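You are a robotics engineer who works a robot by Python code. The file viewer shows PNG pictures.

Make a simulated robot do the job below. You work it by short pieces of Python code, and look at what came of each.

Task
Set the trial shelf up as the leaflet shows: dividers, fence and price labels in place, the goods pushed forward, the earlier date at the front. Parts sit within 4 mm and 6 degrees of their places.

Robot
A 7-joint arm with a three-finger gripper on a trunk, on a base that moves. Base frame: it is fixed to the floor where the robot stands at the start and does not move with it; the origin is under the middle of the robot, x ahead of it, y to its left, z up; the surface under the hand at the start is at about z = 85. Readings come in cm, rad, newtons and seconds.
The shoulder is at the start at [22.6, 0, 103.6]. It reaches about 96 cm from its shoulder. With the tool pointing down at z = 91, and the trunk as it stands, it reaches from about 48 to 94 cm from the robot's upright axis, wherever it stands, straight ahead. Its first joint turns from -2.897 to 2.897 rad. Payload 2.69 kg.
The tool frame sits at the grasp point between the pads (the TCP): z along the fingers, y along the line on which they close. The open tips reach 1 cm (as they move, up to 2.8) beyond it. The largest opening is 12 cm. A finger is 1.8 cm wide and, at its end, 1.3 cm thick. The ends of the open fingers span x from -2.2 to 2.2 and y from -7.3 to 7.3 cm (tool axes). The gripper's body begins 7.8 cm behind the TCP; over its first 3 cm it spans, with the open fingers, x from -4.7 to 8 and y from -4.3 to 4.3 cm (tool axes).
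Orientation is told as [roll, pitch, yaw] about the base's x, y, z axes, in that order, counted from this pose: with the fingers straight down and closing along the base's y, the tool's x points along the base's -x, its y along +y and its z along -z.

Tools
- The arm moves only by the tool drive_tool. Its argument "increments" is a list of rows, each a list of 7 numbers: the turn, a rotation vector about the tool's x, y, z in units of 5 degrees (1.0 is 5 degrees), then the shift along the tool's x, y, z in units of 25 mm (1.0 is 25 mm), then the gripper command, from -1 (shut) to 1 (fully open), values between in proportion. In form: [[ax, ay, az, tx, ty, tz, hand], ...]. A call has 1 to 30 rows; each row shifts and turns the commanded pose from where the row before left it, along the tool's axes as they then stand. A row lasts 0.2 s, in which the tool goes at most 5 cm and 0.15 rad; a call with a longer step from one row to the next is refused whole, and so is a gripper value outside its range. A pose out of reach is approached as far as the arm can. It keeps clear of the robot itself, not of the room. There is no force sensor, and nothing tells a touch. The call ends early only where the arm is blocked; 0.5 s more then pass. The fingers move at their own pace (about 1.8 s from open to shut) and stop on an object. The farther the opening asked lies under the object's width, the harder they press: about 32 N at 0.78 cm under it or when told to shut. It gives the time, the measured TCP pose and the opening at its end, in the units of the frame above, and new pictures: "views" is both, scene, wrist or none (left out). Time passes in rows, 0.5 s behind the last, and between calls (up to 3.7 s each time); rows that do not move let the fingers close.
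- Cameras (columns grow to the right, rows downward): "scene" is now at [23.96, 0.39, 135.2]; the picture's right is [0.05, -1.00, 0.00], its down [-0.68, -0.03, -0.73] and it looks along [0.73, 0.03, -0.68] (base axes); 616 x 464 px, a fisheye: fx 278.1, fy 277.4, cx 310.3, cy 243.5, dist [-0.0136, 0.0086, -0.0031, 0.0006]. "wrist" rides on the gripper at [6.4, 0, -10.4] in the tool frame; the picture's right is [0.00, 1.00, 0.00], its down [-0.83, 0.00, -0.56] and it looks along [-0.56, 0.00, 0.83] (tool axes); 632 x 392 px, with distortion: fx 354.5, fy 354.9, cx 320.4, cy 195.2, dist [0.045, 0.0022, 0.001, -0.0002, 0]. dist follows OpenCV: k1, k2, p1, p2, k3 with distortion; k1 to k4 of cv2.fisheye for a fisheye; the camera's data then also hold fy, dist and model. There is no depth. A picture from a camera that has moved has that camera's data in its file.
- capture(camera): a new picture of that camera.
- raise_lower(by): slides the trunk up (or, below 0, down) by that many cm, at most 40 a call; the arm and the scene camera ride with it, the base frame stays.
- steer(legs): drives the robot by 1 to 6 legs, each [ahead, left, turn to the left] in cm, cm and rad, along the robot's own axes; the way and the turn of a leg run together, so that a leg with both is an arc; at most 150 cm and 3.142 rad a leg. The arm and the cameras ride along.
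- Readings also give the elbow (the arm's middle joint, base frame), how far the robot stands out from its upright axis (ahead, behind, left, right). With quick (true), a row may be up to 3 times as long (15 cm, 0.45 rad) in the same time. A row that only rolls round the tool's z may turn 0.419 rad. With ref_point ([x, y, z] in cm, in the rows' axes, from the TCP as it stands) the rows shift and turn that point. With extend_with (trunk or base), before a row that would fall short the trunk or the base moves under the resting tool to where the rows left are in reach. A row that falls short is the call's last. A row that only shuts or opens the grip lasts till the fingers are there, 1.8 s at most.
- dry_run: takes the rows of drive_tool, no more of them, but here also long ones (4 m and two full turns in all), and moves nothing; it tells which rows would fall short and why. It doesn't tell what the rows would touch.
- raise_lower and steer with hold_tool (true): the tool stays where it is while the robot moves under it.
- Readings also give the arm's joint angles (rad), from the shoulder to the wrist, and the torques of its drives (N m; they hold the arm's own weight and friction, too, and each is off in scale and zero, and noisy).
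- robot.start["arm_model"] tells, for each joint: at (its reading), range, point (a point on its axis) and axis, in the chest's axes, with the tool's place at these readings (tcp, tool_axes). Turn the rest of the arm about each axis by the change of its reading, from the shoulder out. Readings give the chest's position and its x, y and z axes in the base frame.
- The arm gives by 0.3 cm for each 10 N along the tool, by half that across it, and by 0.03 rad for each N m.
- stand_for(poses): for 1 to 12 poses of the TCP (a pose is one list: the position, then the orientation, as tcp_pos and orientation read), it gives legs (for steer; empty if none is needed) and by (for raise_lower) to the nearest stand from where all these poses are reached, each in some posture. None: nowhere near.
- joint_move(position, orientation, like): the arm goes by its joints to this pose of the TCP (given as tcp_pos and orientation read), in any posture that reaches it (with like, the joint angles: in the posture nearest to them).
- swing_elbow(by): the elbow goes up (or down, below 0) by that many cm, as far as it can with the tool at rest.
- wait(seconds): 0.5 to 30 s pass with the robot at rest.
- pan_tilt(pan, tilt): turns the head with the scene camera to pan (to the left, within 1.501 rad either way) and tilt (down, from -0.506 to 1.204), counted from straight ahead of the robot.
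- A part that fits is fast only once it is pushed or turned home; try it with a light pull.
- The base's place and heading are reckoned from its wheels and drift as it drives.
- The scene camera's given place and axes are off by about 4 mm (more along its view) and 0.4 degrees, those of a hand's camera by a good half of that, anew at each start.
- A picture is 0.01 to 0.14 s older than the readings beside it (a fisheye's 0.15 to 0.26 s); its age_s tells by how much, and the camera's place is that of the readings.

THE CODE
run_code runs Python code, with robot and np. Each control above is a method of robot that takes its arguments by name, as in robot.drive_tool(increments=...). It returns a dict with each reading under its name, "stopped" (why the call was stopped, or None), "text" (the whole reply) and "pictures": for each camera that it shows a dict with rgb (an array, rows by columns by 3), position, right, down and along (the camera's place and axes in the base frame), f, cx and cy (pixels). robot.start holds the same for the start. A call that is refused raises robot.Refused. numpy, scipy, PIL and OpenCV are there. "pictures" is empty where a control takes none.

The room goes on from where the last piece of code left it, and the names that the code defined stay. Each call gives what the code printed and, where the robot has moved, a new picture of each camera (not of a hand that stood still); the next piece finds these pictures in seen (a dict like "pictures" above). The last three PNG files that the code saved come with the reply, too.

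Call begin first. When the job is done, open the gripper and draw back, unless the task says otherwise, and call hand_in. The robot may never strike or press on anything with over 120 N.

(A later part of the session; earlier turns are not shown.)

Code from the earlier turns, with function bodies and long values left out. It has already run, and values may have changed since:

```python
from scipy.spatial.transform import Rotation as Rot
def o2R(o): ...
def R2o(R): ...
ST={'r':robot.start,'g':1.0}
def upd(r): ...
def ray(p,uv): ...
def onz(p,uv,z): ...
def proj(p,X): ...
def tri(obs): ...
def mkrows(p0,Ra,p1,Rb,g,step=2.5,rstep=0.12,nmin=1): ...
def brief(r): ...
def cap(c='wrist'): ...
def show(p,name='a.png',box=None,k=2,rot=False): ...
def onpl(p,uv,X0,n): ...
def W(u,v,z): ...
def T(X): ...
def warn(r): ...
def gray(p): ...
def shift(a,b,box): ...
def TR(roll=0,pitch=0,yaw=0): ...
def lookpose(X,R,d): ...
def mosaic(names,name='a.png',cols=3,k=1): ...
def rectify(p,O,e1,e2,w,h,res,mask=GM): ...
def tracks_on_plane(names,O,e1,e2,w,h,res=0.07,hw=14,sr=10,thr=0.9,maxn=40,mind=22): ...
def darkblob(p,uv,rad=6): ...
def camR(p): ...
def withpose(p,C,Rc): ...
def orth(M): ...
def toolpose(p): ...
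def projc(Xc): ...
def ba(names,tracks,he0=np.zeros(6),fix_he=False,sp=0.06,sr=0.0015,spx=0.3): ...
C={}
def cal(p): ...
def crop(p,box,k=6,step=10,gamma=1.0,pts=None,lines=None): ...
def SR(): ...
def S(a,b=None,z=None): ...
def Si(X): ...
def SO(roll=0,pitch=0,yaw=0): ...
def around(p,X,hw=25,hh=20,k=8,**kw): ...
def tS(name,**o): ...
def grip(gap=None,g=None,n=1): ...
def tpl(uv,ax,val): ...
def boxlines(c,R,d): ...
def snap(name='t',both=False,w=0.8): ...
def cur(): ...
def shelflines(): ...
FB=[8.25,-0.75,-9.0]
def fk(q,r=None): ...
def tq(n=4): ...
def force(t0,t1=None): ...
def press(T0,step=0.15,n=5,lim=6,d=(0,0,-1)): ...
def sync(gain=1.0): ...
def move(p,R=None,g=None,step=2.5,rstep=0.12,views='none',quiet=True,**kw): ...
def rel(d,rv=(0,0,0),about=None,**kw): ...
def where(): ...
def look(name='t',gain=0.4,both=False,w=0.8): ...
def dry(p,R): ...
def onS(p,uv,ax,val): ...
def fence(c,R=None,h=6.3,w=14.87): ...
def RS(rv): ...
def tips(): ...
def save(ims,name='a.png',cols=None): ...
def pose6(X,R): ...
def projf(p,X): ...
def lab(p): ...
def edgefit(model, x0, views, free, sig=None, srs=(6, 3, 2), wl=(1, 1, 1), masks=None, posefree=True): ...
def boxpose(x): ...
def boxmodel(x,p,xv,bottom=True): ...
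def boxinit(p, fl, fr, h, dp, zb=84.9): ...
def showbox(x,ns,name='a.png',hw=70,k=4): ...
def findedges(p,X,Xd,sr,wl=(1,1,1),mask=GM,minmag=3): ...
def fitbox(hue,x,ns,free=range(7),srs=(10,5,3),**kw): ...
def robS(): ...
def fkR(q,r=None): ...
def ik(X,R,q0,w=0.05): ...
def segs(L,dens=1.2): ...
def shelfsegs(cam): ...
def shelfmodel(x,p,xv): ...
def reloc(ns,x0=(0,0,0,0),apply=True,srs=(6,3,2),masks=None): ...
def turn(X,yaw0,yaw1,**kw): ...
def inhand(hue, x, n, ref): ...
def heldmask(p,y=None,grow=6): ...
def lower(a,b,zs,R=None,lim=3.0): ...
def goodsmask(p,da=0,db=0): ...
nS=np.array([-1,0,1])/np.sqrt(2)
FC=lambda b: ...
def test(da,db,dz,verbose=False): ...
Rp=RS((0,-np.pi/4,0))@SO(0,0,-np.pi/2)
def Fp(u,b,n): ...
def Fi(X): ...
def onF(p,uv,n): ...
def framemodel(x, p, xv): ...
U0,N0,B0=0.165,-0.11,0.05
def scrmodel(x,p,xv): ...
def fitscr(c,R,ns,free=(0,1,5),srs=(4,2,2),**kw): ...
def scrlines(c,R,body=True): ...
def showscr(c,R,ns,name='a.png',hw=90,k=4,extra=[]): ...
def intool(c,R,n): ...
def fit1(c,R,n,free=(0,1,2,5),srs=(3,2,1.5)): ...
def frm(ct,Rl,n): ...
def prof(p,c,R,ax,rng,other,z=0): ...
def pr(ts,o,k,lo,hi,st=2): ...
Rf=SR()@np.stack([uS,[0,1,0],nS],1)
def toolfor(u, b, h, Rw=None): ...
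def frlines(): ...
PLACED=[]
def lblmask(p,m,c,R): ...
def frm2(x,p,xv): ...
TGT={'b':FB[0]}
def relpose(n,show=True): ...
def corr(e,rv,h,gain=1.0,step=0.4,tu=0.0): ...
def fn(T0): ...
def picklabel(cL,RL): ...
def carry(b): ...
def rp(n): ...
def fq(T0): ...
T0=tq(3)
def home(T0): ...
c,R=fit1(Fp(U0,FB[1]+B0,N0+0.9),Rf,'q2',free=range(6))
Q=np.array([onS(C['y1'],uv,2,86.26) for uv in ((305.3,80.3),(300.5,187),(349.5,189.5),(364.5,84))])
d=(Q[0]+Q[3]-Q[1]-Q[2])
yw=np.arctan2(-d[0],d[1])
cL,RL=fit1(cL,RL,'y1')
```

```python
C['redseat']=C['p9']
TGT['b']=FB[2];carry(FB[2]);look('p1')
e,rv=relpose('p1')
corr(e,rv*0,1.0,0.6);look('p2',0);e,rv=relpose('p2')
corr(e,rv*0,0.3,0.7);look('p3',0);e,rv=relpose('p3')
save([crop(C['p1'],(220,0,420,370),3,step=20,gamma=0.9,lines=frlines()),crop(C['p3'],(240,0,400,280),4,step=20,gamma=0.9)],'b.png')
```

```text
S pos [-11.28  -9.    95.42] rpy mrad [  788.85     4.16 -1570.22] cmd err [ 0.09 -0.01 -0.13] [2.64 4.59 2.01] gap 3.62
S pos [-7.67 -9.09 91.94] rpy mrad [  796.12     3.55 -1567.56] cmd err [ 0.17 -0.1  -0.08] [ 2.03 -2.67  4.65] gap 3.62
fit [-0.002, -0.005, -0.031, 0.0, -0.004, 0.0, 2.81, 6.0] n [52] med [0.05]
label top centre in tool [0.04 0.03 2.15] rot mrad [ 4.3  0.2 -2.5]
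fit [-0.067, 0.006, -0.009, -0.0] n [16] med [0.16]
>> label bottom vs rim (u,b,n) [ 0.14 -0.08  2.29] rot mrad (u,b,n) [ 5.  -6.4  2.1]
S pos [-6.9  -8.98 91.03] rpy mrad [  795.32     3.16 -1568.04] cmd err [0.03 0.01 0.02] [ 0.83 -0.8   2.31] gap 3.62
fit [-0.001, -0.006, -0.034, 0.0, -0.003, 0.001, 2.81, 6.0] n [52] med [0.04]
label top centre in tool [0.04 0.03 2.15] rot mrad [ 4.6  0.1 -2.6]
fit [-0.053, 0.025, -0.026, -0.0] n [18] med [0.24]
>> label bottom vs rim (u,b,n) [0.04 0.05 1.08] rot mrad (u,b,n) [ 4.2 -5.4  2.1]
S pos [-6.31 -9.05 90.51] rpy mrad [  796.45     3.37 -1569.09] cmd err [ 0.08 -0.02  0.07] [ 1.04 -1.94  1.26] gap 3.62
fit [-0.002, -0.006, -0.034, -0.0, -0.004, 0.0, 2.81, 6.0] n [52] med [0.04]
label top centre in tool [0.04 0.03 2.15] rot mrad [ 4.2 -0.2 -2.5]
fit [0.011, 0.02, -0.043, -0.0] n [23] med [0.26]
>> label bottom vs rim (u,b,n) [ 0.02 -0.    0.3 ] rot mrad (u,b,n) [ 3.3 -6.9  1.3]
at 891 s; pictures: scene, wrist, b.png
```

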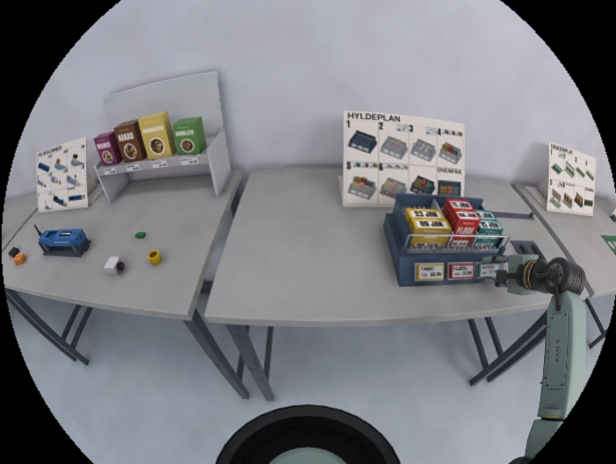

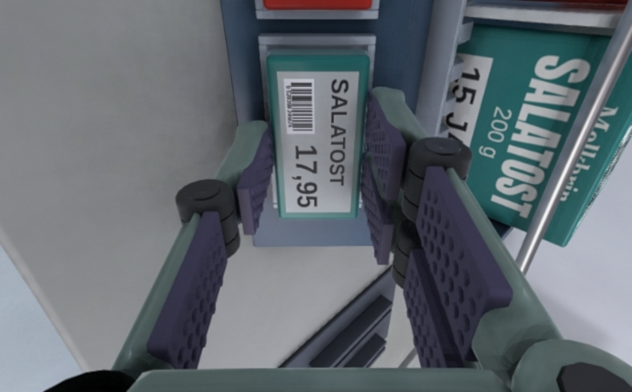

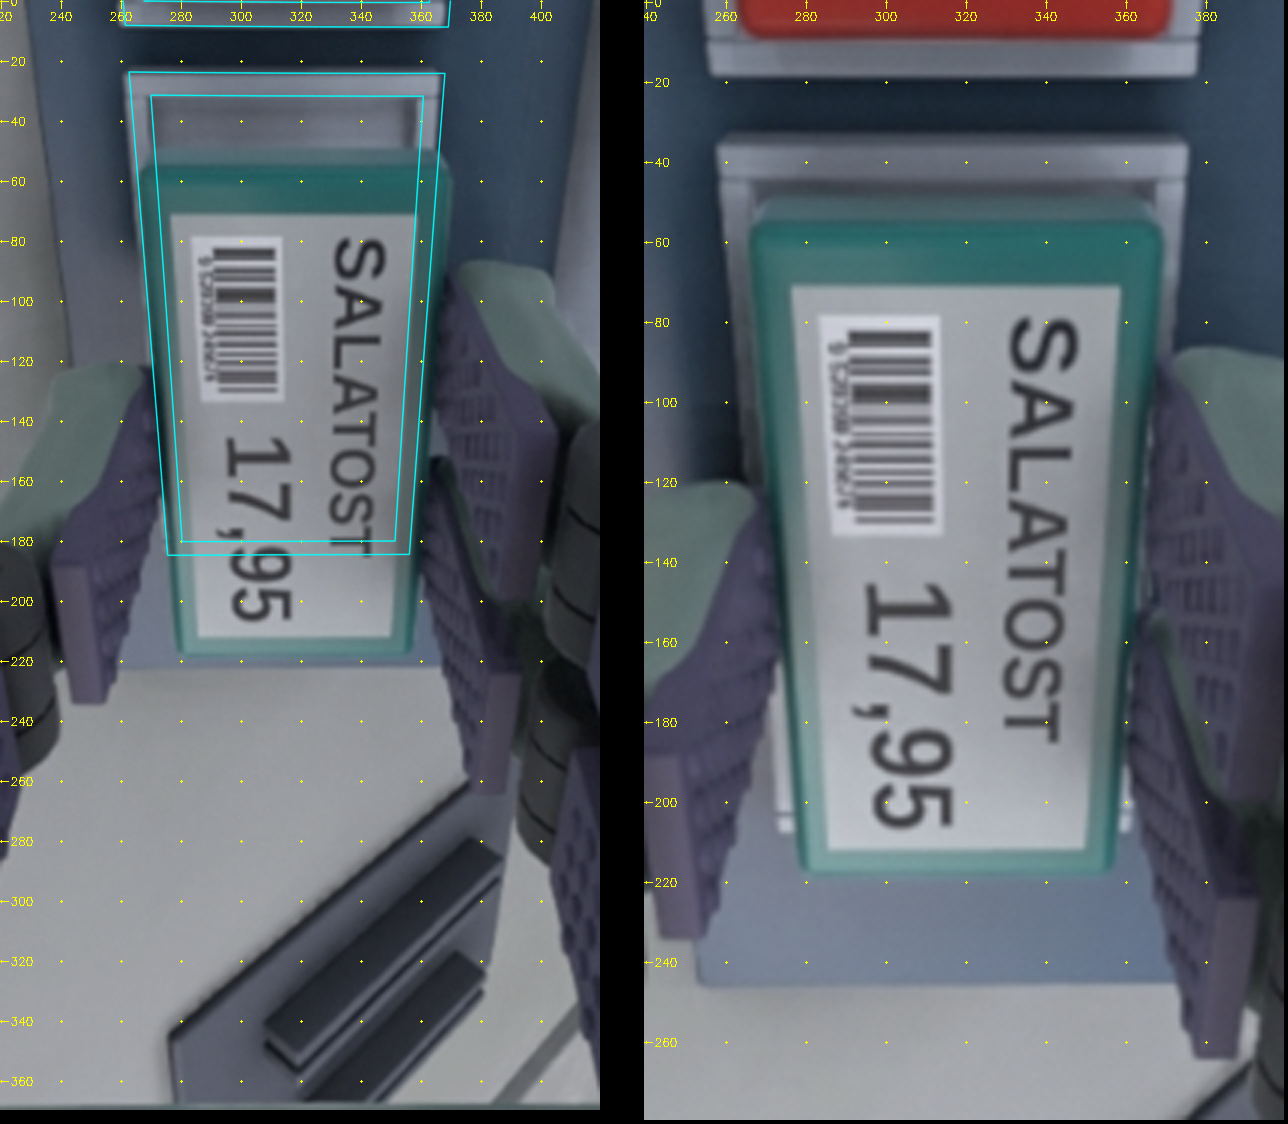

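```python
T0=tq(3)
for h in (0.1,-0.1,-0.22,-0.34):
    corr(e,rv*0,h,0.6,step=0.15);e,rv=rp('p5');f=fq(T0)
    if f[2]>1.5: break
save([crop(C[n],(240,20,400,260),4,step=20,gamma=0.9) for n in ('redseat','p5')],'b.png')
```

```text
>> label bottom vs rim (u,b,n) [0.02 0.   0.1 ] rot mrad (u,b,n) [ 3.9 -5.4  1.7]
   force (u,b,n) [ 0.06 -0.09 -0.34]
>> label bottom vs rim (u,b,n) [ 0.02 -0.   -0.09] rot mrad (u,b,n) [ 4.  -5.2  2.1]
   force (u,b,n) [-0.05 -0.17 -0.17]
>> label bottom vs rim (u,b,n) [-0.01 -0.01 -0.24] rot mrad (u,b,n) [-3.   1.6  1.1]
   force (u,b,n) [-0.21  0.97 -0.22]
>> label bottom vs rim (u,b,n) [-0.01 -0.01 -0.25] rot mrad (u,b,n) [-4.1  3.2  1.2]
   force (u,b,n) [2.89 0.3  1.28]
at 896 s; pictures: scene, wrist, b.png
```

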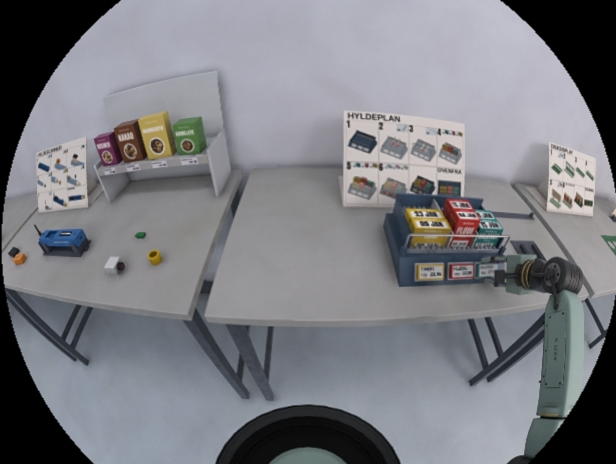

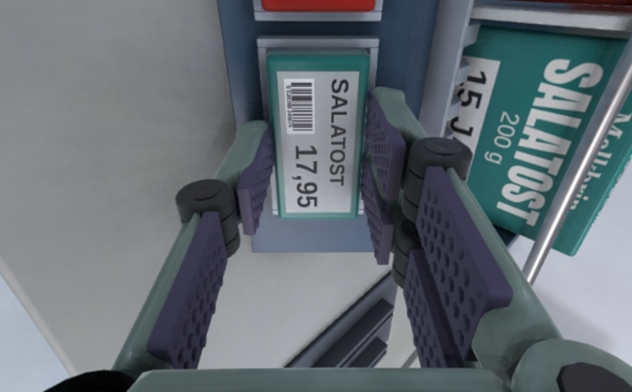

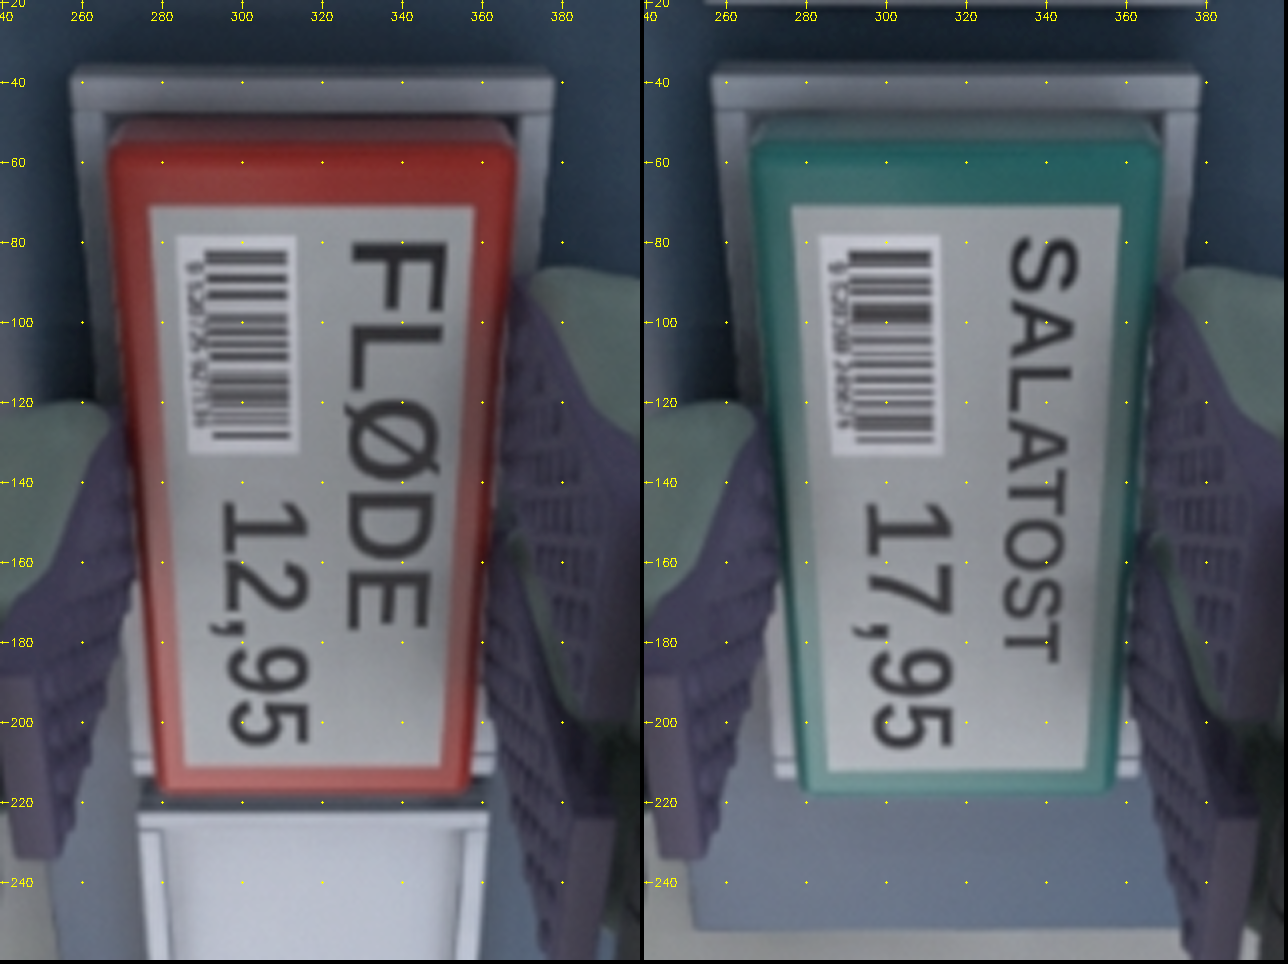

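```python
home(T0)
```

```text
>> label bottom vs rim (u,b,n) [-0.01 -0.01 -0.24] rot mrad (u,b,n) [-5.1  5.4  1.1]
   force (u,b,n) [2.53 0.5  3.43]
>> label bottom vs rim (u,b,n) [-0.01 -0.01 -0.25] rot mrad (u,b,n) [-4.9  6.3  0.8]
   force (u,b,n) [ 0.97 -0.64  4.66]
>> label bottom vs rim (u,b,n) [-0.01 -0.01 -0.25] rot mrad (u,b,n) [-5.1  6.   1. ]
   force (u,b,n) [0.95 0.78 6.85]
>> label bottom vs rim (u,b,n) [-0.01 -0.01 -0.25] rot mrad (u,b,n) [-5.3  5.7  1. ]
   force (u,b,n) [0.42 1.19 9.26]
t 899.9 S [-5.89 -8.97 90.07] gap 3.62 err [-0.26  0.1   0.44] 0.004
>> label bottom vs rim (u,b,n) [-0.01 -0.01 -0.25] rot mrad (u,b,n) [-5.3  6.8  1.1]
   force (u,b,n) [0.45 1.17 9.28]
t 900.8 S [-5.89 -8.97 90.07] gap 3.62 err [-0.33  0.12  0.51] 0.004
>> label bottom vs rim (u,b,n) [-0.01 -0.01 -0.24] rot mrad (u,b,n) [-4.5  6.5  1.4]
   force (u,b,n) [ 0.61  0.97 11.28]
>> label bottom vs rim (u,b,n) [-0.01 -0.01 -0.24] rot mrad (u,b,n) [-6.9  3.   0.5]
   force (u,b,n) [ 0.28 -0.25  2.51]
>> label bottom vs rim (u,b,n) [-0.01 -0.02 -0.25] rot mrad (u,b,n) [-7.6  4.9  1.4]
   force (u,b,n) [ 1.05  0.5  -0.18]
>> label bottom vs rim (u,b,n) [-0.   -0.02 -0.27] rot mrad (u,b,n) [-7.9  3.2  2. ]
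   force (u,b,n) [ 2.31 -0.17 -1.44]
>> label bottom vs rim (u,b,n) [-0.01 -0.02 -0.27] rot mrad (u,b,n) [-7.9  0.   0.9]
   force (u,b,n) [ 1.95 -0.86 -3.7 ]
>> label bottom vs rim (u,b,n) [-0.   -0.02 -0.28] rot mrad (u,b,n) [-8.5  0.5  1. ]
   force (u,b,n) [0.36 0.13 2.65]
at 907 s; pictures: scene, wrist
```

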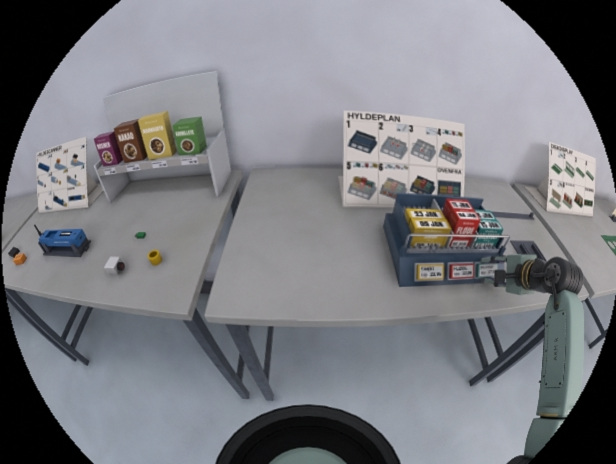

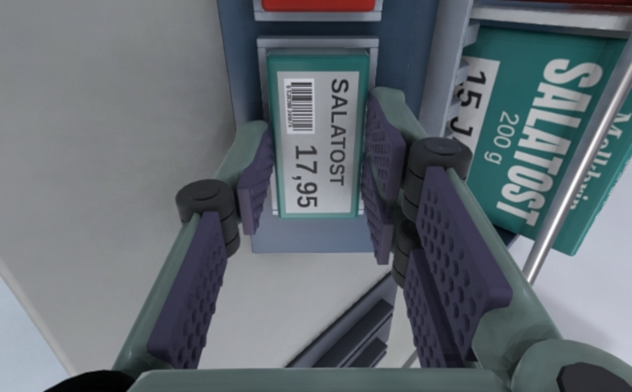

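```python
grip(4.8,n=2)
rel(nS*5,step=0.8);look('q3');PLACED.append(FB[2])
rel(nS*8,step=2);grip(12)
move(S(FC(6)+nS*15),Rp);look('z1')
move(S(-8,4,106),SO(0,0,-np.pi/2))
move(S(-5,2,106),SO(0,0.08,-0.15));look('z2',both=True)
save([crop(C[n],(0,0,632,392),2,step=0,gamma=0.85) for n in ('z1',)]+[crop(C['z2'],(0,0,632,392),2,step=0,gamma=0.85)[::-1,::-1].copy()],'a.png',cols=1)
```

```text
gap 4.8 tcp [-5.88 -9.03 89.97]
S pos [-9.42 -9.   93.55] rpy mrad [  795.63     2.01 -1570.59] cmd err [0.09 0.01 0.04] [-0.32 -1.12 -0.24] gap 4.8
gap 11.97 tcp [-14.91  -8.98  99.15]
S pos [-14.48   5.97  98.59] rpy mrad [  786.68     0.36 -1571.97] cmd err [ 0.02 -0.03  0.09] [ 0.36 -1.28 -1.18] gap 11.97
S pos [ -4.96   1.97 105.9 ] rpy mrad [   1.89   78.54 -152.2 ] cmd err [ 0.04 -0.03 -0.1 ] [ 1.64 -1.73 -2.35] gap 11.97
at 921 s; pictures: scene, wrist, a.png
```

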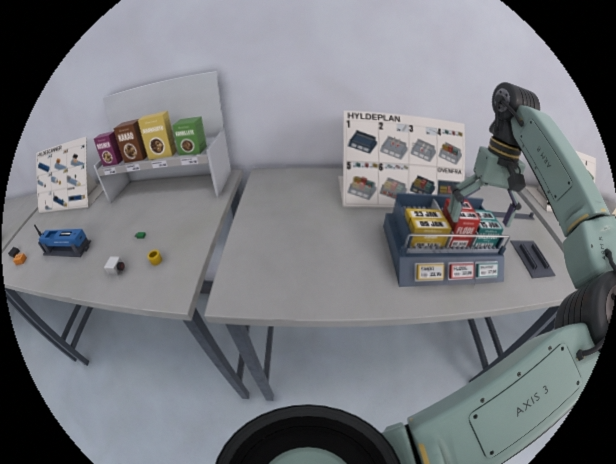

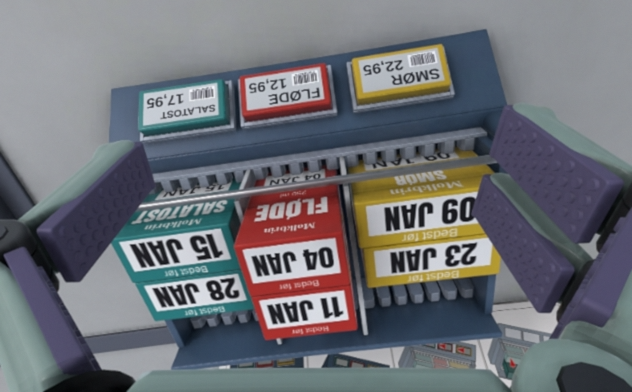

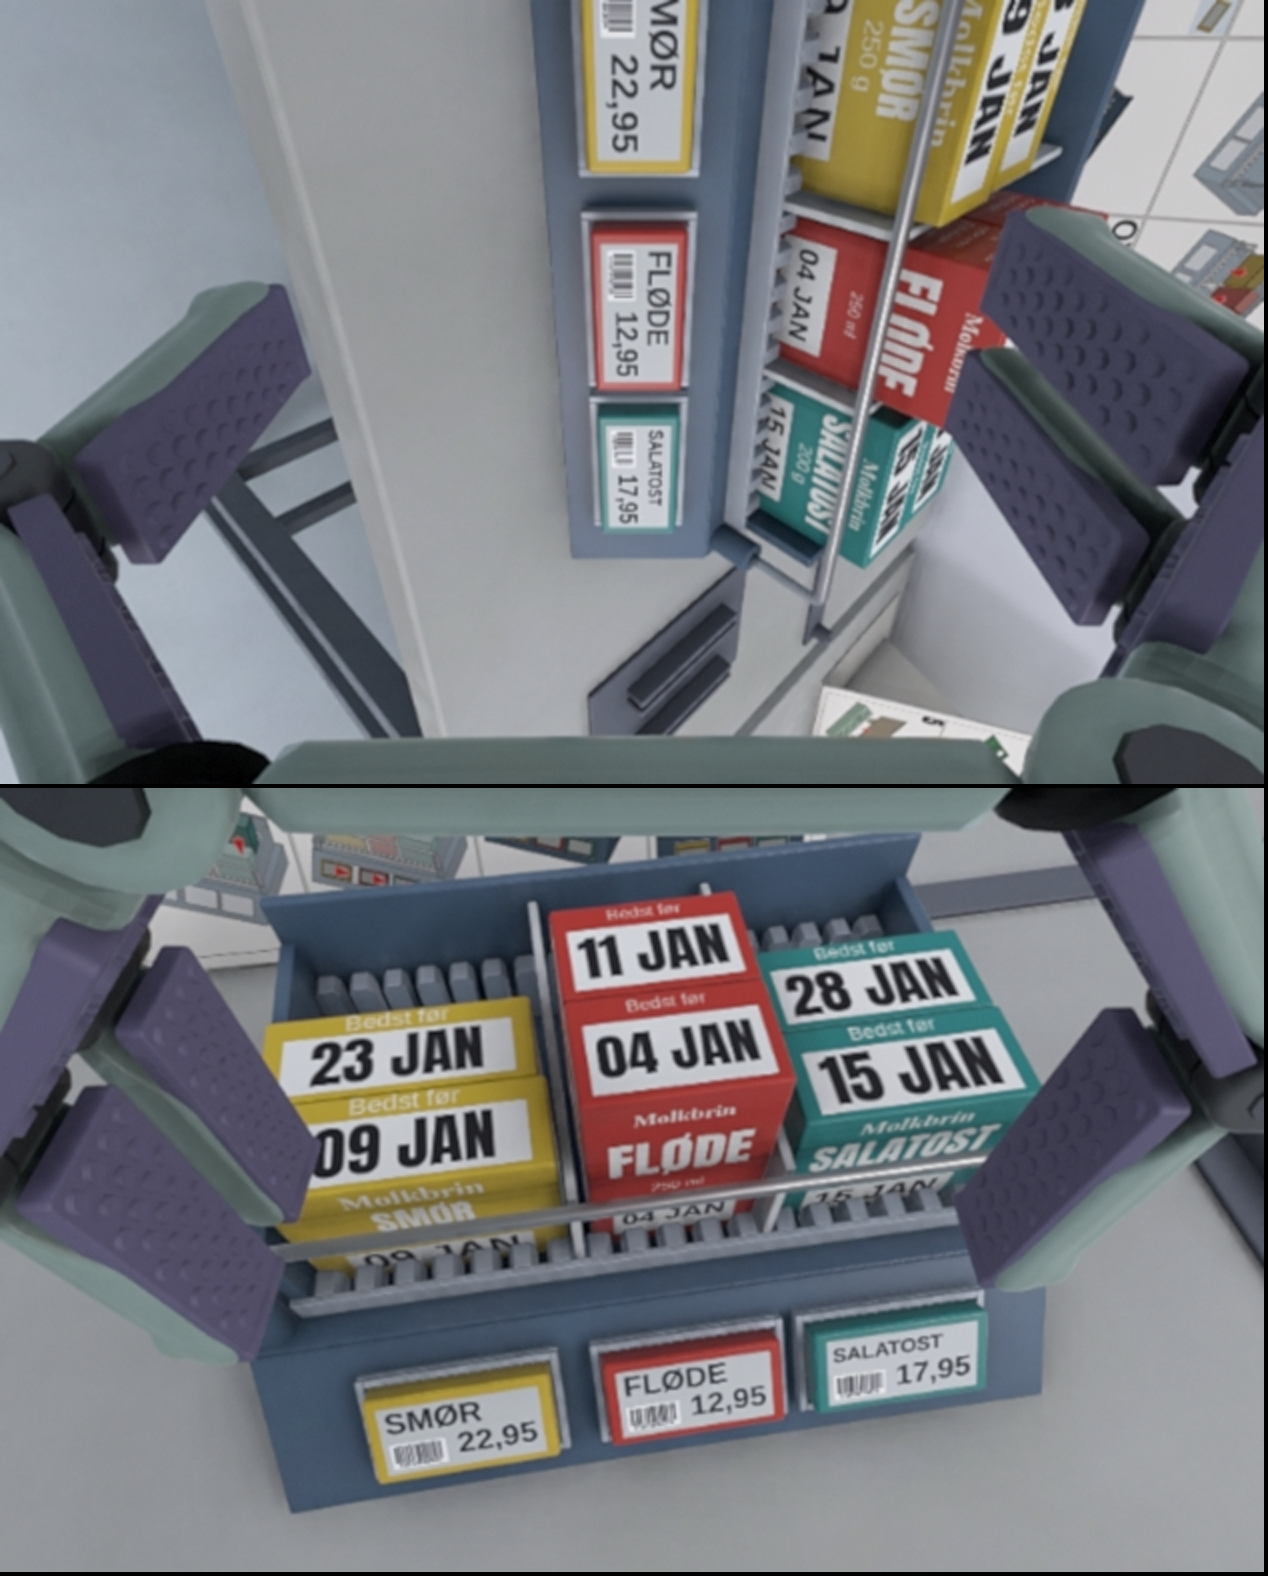

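```python
move(S(5.5,12,106),SO(0,0,-np.pi/2));look('z3')
move(S(5.5,-3,106),SO(0,0,-np.pi/2));look('z4')
move(S(9,7,106),SO(0,0,-0.15));look('z5')
move(S(9,-7,106),SO(0,0,-0.25));look('z6')
save([crop(C[n],(130,0,520,370),2,step=20,gamma=0.85) for n in ('z3','z4','z5','z6')],'a.png',cols=2)
```

```text
S pos [  5.51  11.99 105.89] rpy mrad [   -2.39    -1.46 -1567.86] cmd err [ 0.01 -0.01 -0.11] [-1.47  2.38  2.93] gap 11.97
S pos [  5.51  -3.   106.02] rpy mrad [   -1.18    -1.25 -1568.66] cmd err [ 0.01 -0.    0.02] [-1.25  1.18  2.14] gap 11.97
S pos [  9.14   6.97 106.09] rpy mrad [  -0.81    3.49 -155.91] cmd err [ 0.14 -0.03  0.09] [-0.27  3.57 -5.91] gap 11.97
!! None ['out of reach, approached as far as the arm can: row 1 (row 1: joint 6, 7 at its end (1 is at the shoulder); short by 0.8 cm and 0.0 rad)']
now at [  9.13   5.55 106.  ] [0.963, 1.836, -1.211, 0.885, -1.581, 2.005, -3.012]
Traceback (most recent call last):
  File "code135", line 4, in <module>
    move(S(9,-7,106),SO(0,0,-0.25));look('z6')
    ~~~~^^^^^^^^^^^^^^^^^^^^^^^^^^^
  File "code35", line 25, in move
    upd(robot.wait(seconds=0.5));sync();print('now at',Si(CMD['p']),r['joint angles']);raise RuntimeError('move fell short')
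                                                                                       ^^^^^^^^^^^^^^^^^^^^^^^^^^^^^^^^^^^^^
RuntimeError: move fell short
at 932 s; pictures: scene, wrist
```

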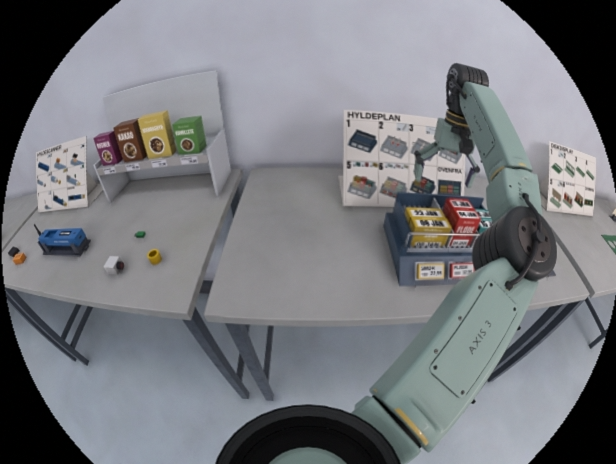

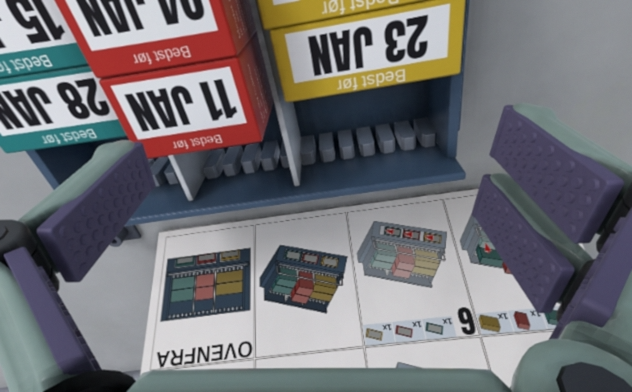

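```python
look('z6')
save([crop(C[n],(130,0,520,370),2,step=20,gamma=0.85) for n in ('z3','z4')],'a.png',cols=2)
save([crop(C['z6'],(140,200,480,370),5,step=0,gamma=0.8)[::-1,::-1].copy()],'b.png')
```

```text
S pos [  9.07   5.52 105.98] rpy mrad [   1.68   -5.19 -164.64] cmd err [-0.07 -0.04 -0.02] [-0.35 -0.14  0.74] gap 11.97
at 933 s; pictures: scene, wrist, a.png, b.png
```

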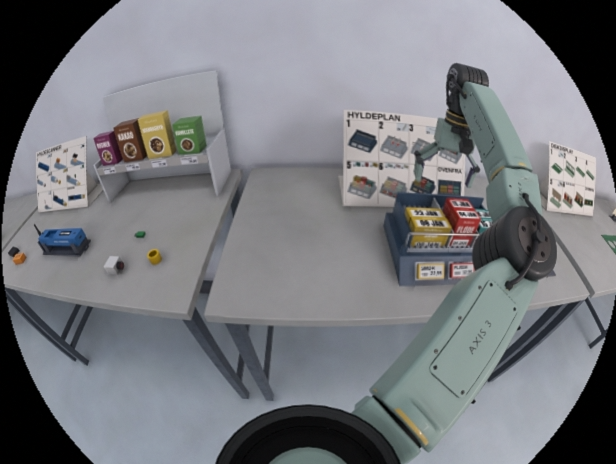

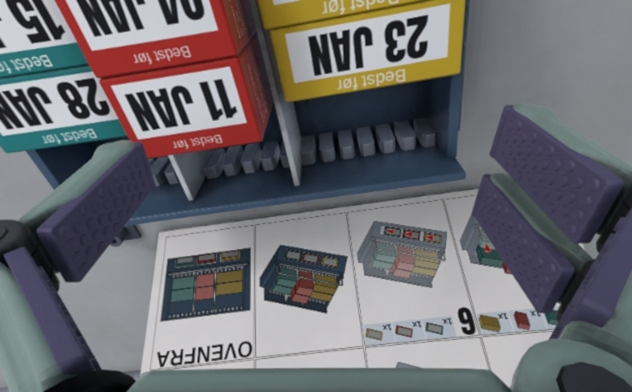

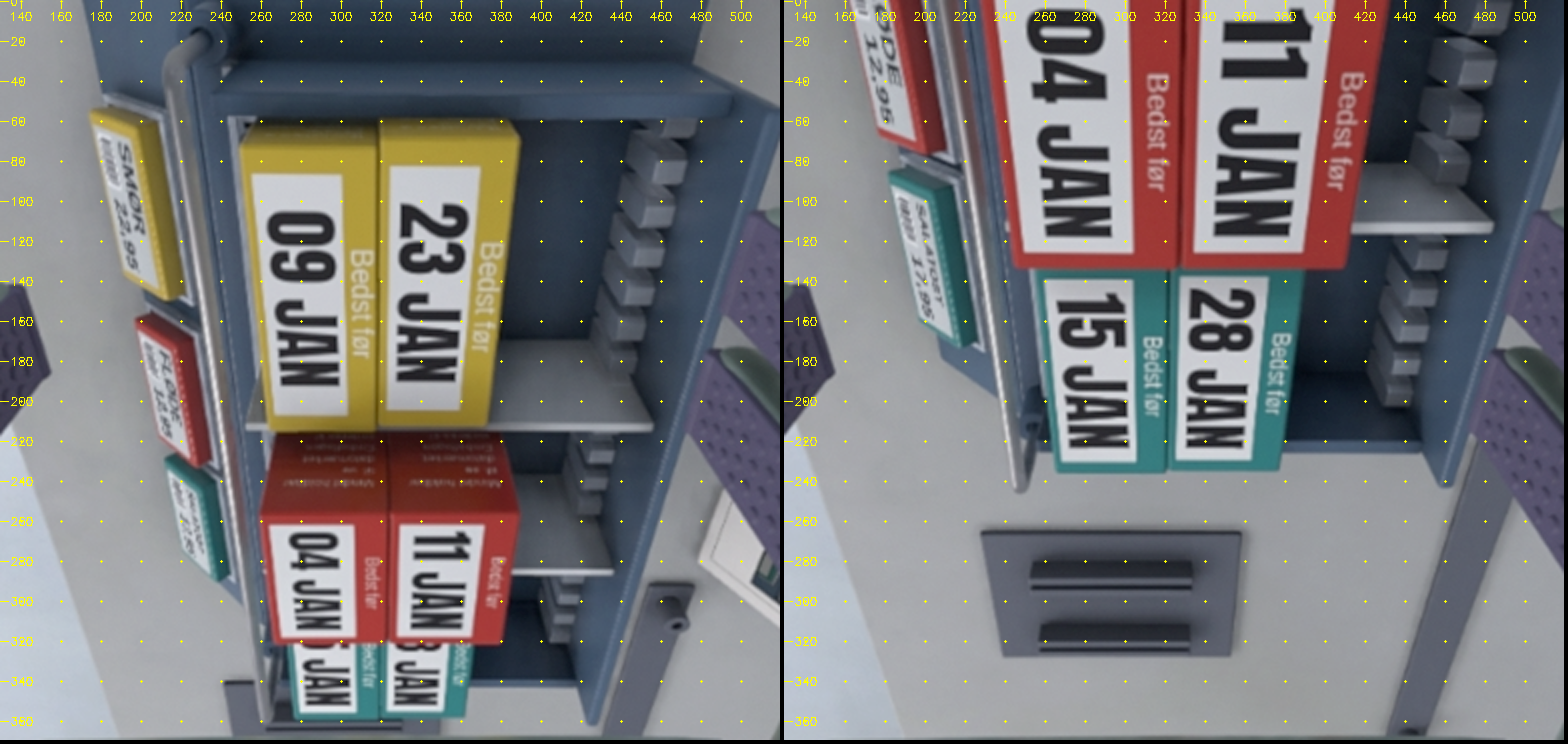

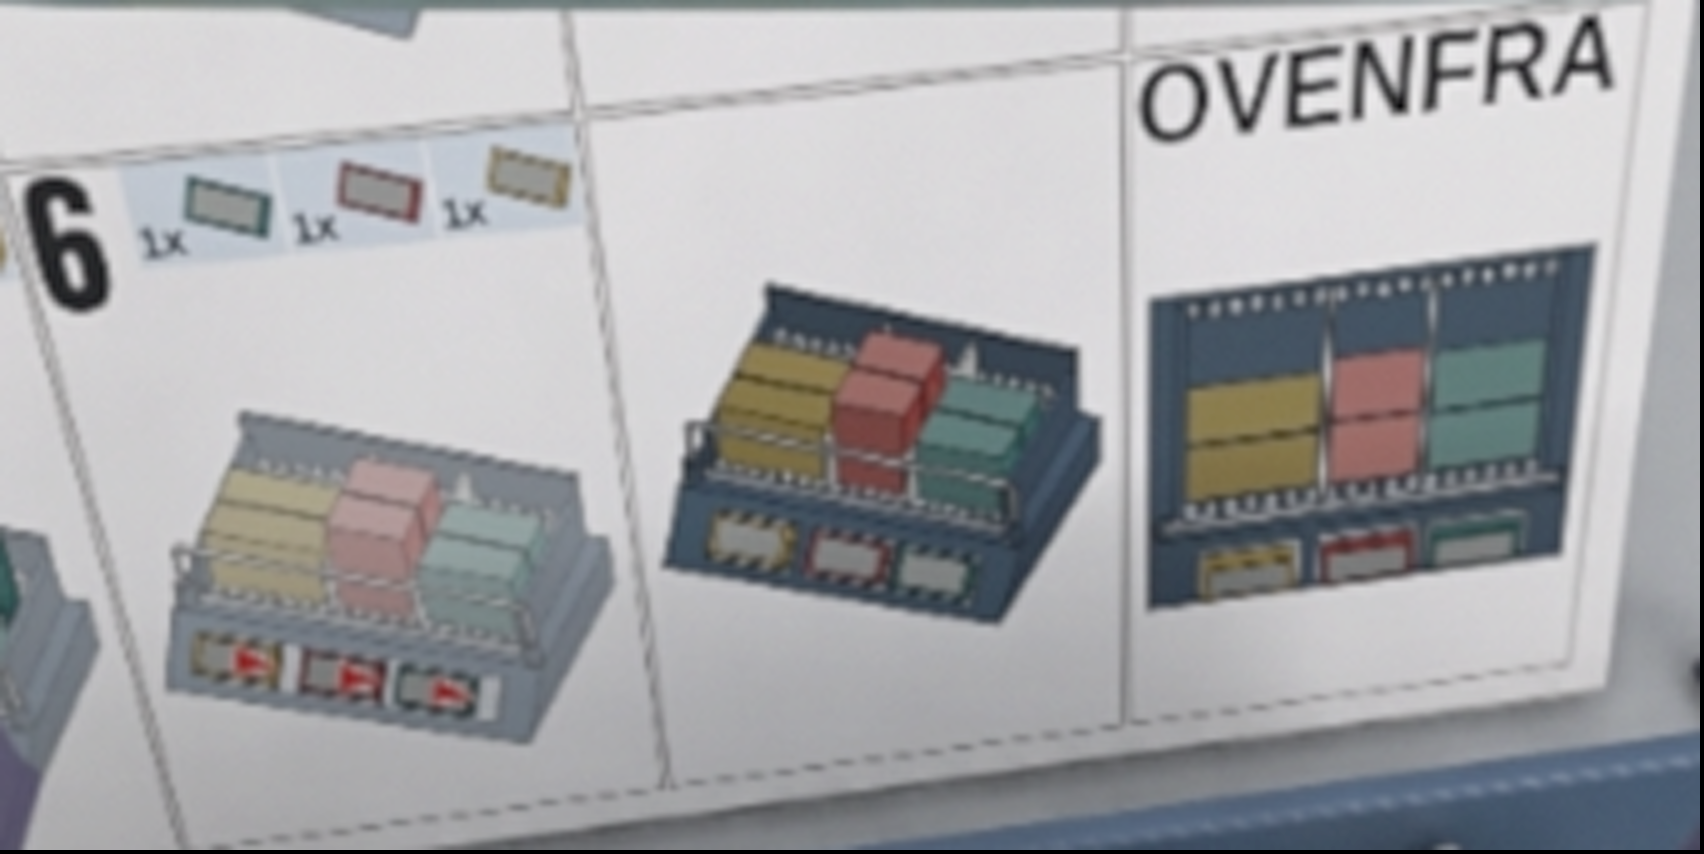

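```python
D={'Y09':('z3',96.7,8.25,[(255,86.5),(300.5,86.5),(303.5,207),(267,207)]),'Y23':('z3',96.7,8.25,[(324,82.5),(370,82.5),(360,204.5),(322.5,204.5)]),
'R04':('z3',99.6,-0.75,[(265,262),(307,262),(308,318),(270,318)]),'R11':('z3',99.6,-0.75,[(327,262),(372,262),(366,318),(327,318)]),
'T15':('z4',97.1,-9,[(260,139),(304,139),(306,230),(269,230)]),'T28':('z4',97.1,-9,[(327,138),(372,138),(363,229),(326,229)])}
for k,(n,z,bc,uv) in D.items():
    Q=np.array([onS(C[n],u,2,z) for u in uv]);d=Q[0]+Q[1]-Q[2]-Q[3]
    print(k,np.round(Q.mean(0),2),'off lane centre',round(Q.mean(0)[1]-bc,2),'yaw deg',round(np.degrees(np.arctan2(-d[0],d[1])),1))
for nm,n,z,uv in (('Y front',"z3",96.7,(256,140)),('Y mid','z3',96.7,(318.5,140)),('Y back','z3',96.7,(382,140)),('R front','z3',99.6,(263,290)),('R mid','z3',99.6,(323.5,290)),('R back','z3',99.6,(385,290)),('T front','z4',97.1,(260.5,185)),('T mid','z4',97.1,(322,185)),('T back','z4',97.1,(383.5,185))):
    print(nm,onS(C[n],uv,2,z))
print('dividers',onS(C['z3'],(420,213),2,95.85),onS(C['z3'],(410,285.5),2,95.85),onS(C['z4'],(450,113),2,95.85))
```

```text
Y09 [ 3.33  8.24 96.7 ] off lane centre -0.01 yaw deg 0.1
Y23 [ 7.12  8.48 96.7 ] off lane centre 0.23 yaw deg 0.2
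R04 [ 3.5  -0.94 99.6 ] off lane centre -0.19 yaw deg -0.3
R11 [ 7.66 -0.91 99.6 ] off lane centre -0.16 yaw deg 0.8
T15 [ 3.42 -9.14 97.1 ] off lane centre -0.14 yaw deg 0.1
T28 [ 7.41 -9.04 97.1 ] off lane centre -0.04 yaw deg 0.2
Y front [ 1.82  9.11 96.7 ]
Y mid [ 5.57  9.14 96.7 ]
Y back [ 9.38  9.17 96.7 ]
R front [ 1.82 -0.77 99.6 ]
R mid [ 5.97 -0.75 99.6 ]
R back [10.2  -0.71 99.6 ]
T front [ 1.86 -8.89 97.1 ]
T mid [ 5.81 -8.87 97.1 ]
T back [ 9.76 -8.85 97.1 ]
dividers [12.86  3.09 95.85] [13.25 -4.43 95.85] [13.45 -4.51 95.85]
at 933 s; pictures: none, as the robot has not moved
```

```python
move(S(0,10,107),SO(0,0,-0.9))
move(S(-12,42,106),SO(0,0,-np.pi/2))
upd(robot.wait(seconds=3));p=cap('scene');print(where(),Si(ST['r']['elbow']))
move(S(-18,52,106),SO(0,0,-np.pi/2))
r=upd(robot.pan_tilt(pan=-0.55,tilt=0.7));p=r['pictures']['scene'];print(Si(ST['r']['elbow']))
save([crop(p,(200,140,450,320),5,step=0,gamma=0.85)],'a.png')
```

```text
S pos [-12.07  42.02 106.22] rpy mrad [   -1.      -1.   -1571.37] cmd err [-0.07  0.02  0.22] [-1.    1.   -0.58] gap 11.97
None [-27.71  10.64 121.06]
[-20.59  16.7  120.89]
at 944 s; pictures: scene, wrist, a.png
```

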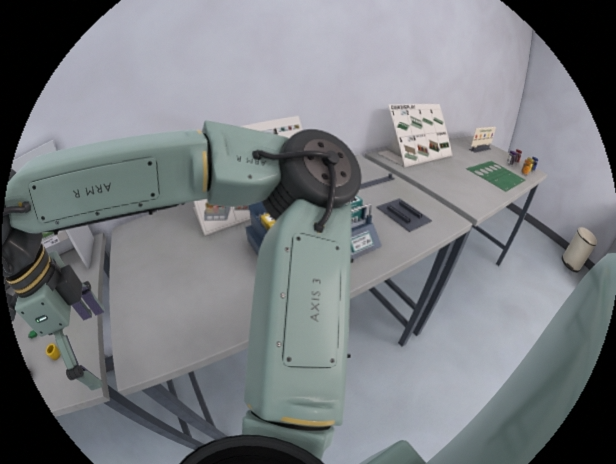

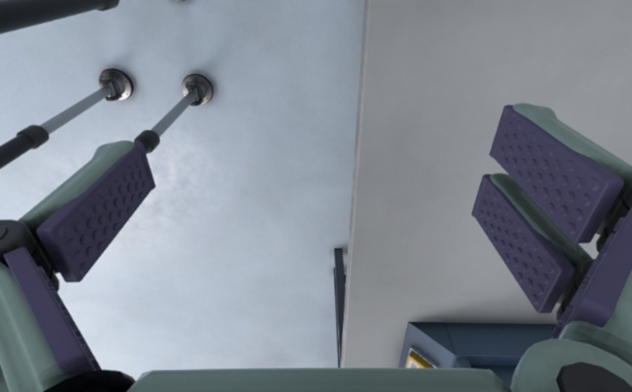

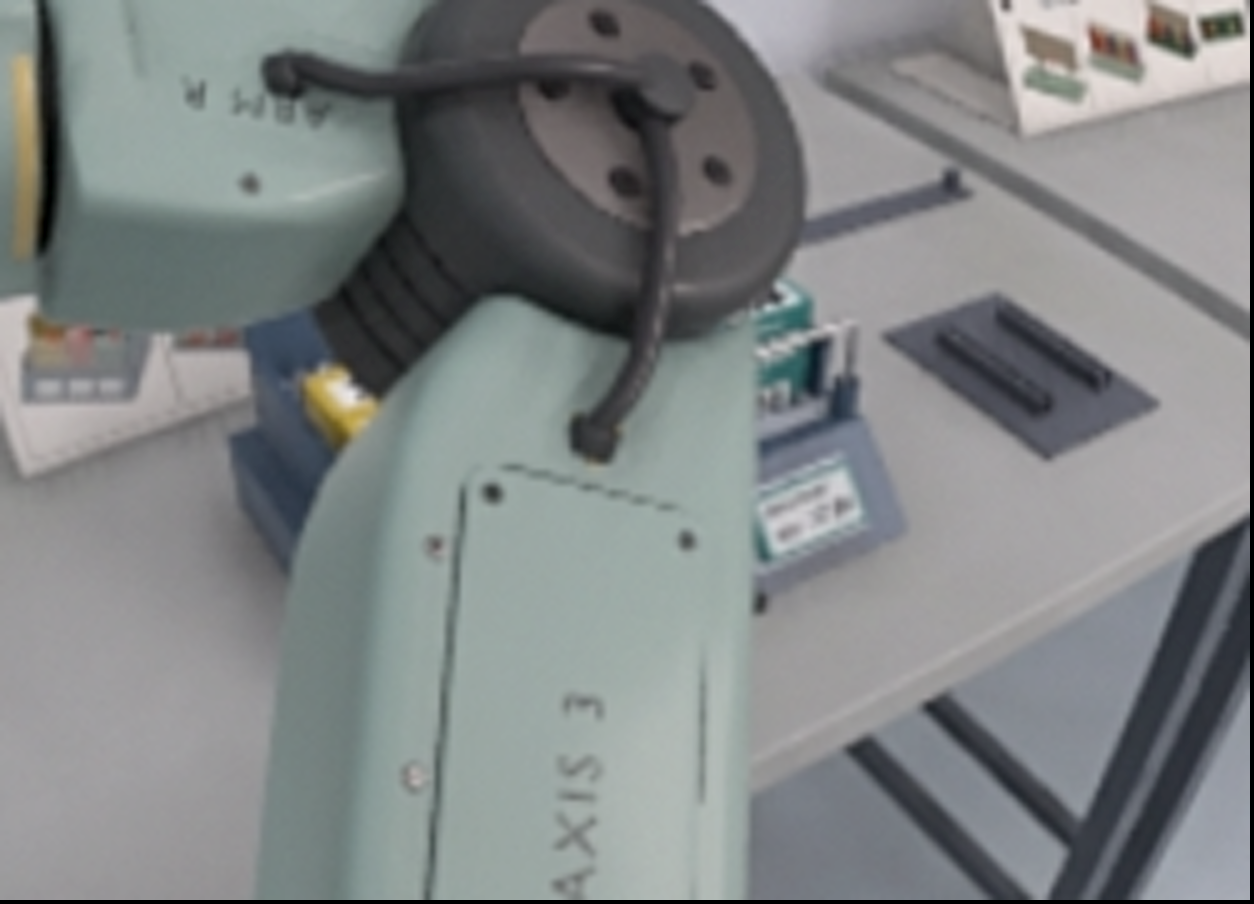

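```python
move(S(-14,25,106),SO(0,0,-np.pi/2))
Rq=RS((0,-0.4,0))@SO(0,0,-np.pi/2)
move(S(-20,-8,104),Rq)
move(S(-26,-22,102),Rq)
r=upd(robot.pan_tilt(pan=-0.5,tilt=0.7));p=r['pictures']['scene'];print(Si(ST['r']['elbow']),r['finger_gap'])
save([crop(p,(200,110,450,300),5,step=0,gamma=0.85)],'a.png')
```

```text
[-57.52   2.54 108.41] 11.97
at 952 s; pictures: scene, wrist, a.png
```

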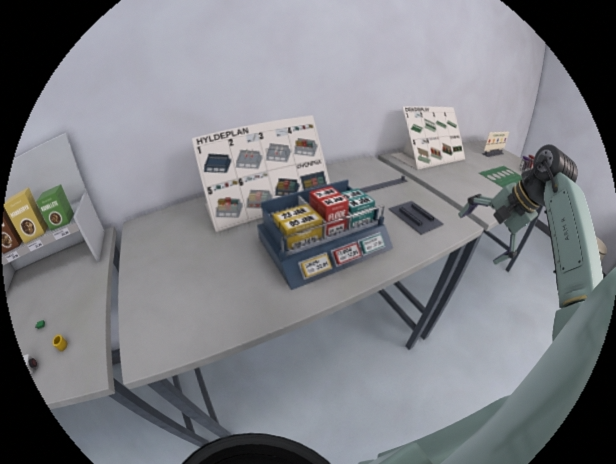

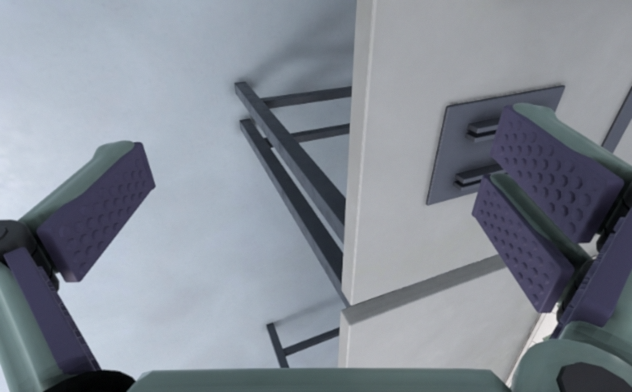

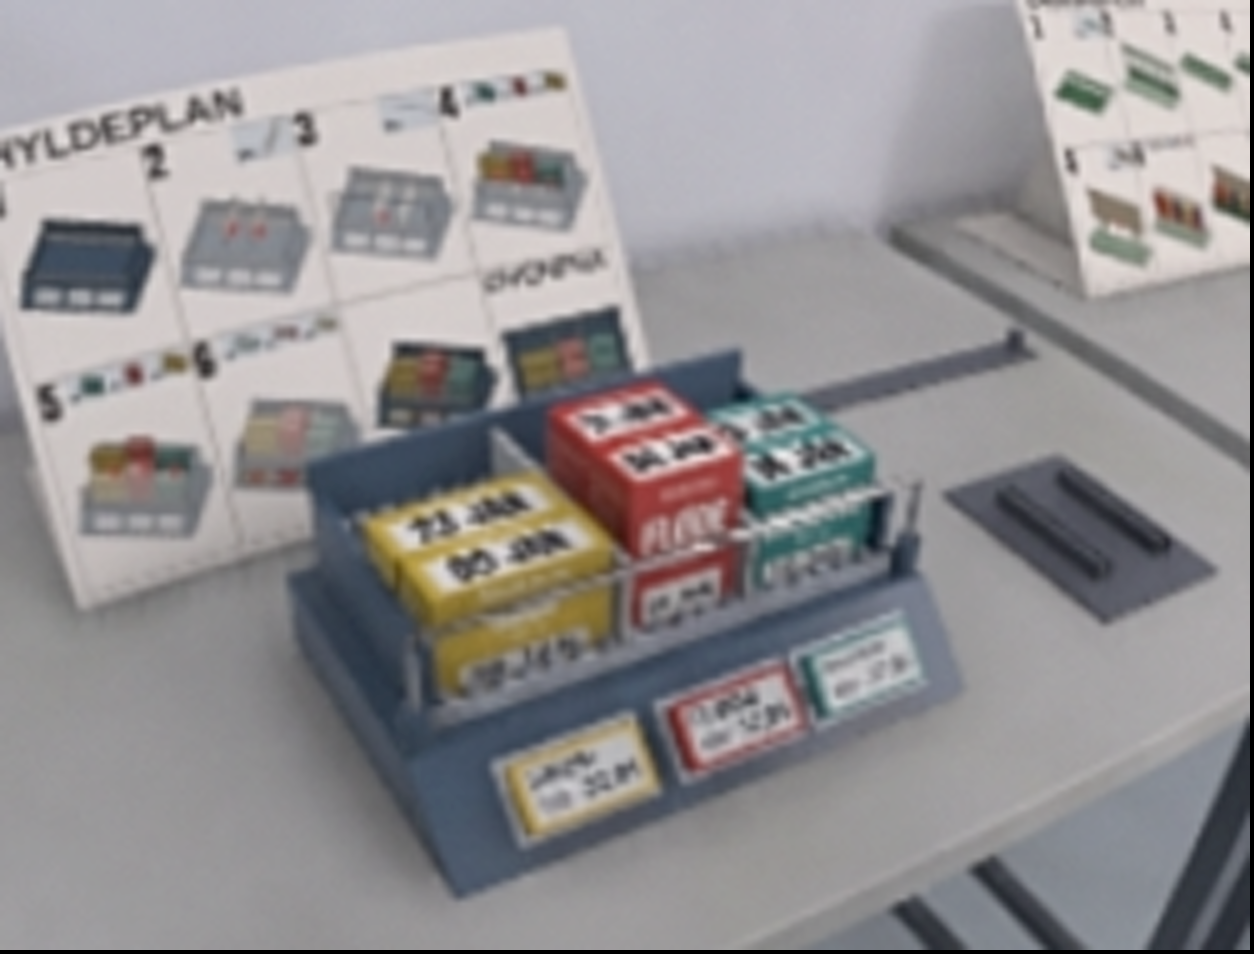

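Request:
hand_in()

```text
Handed in.
```

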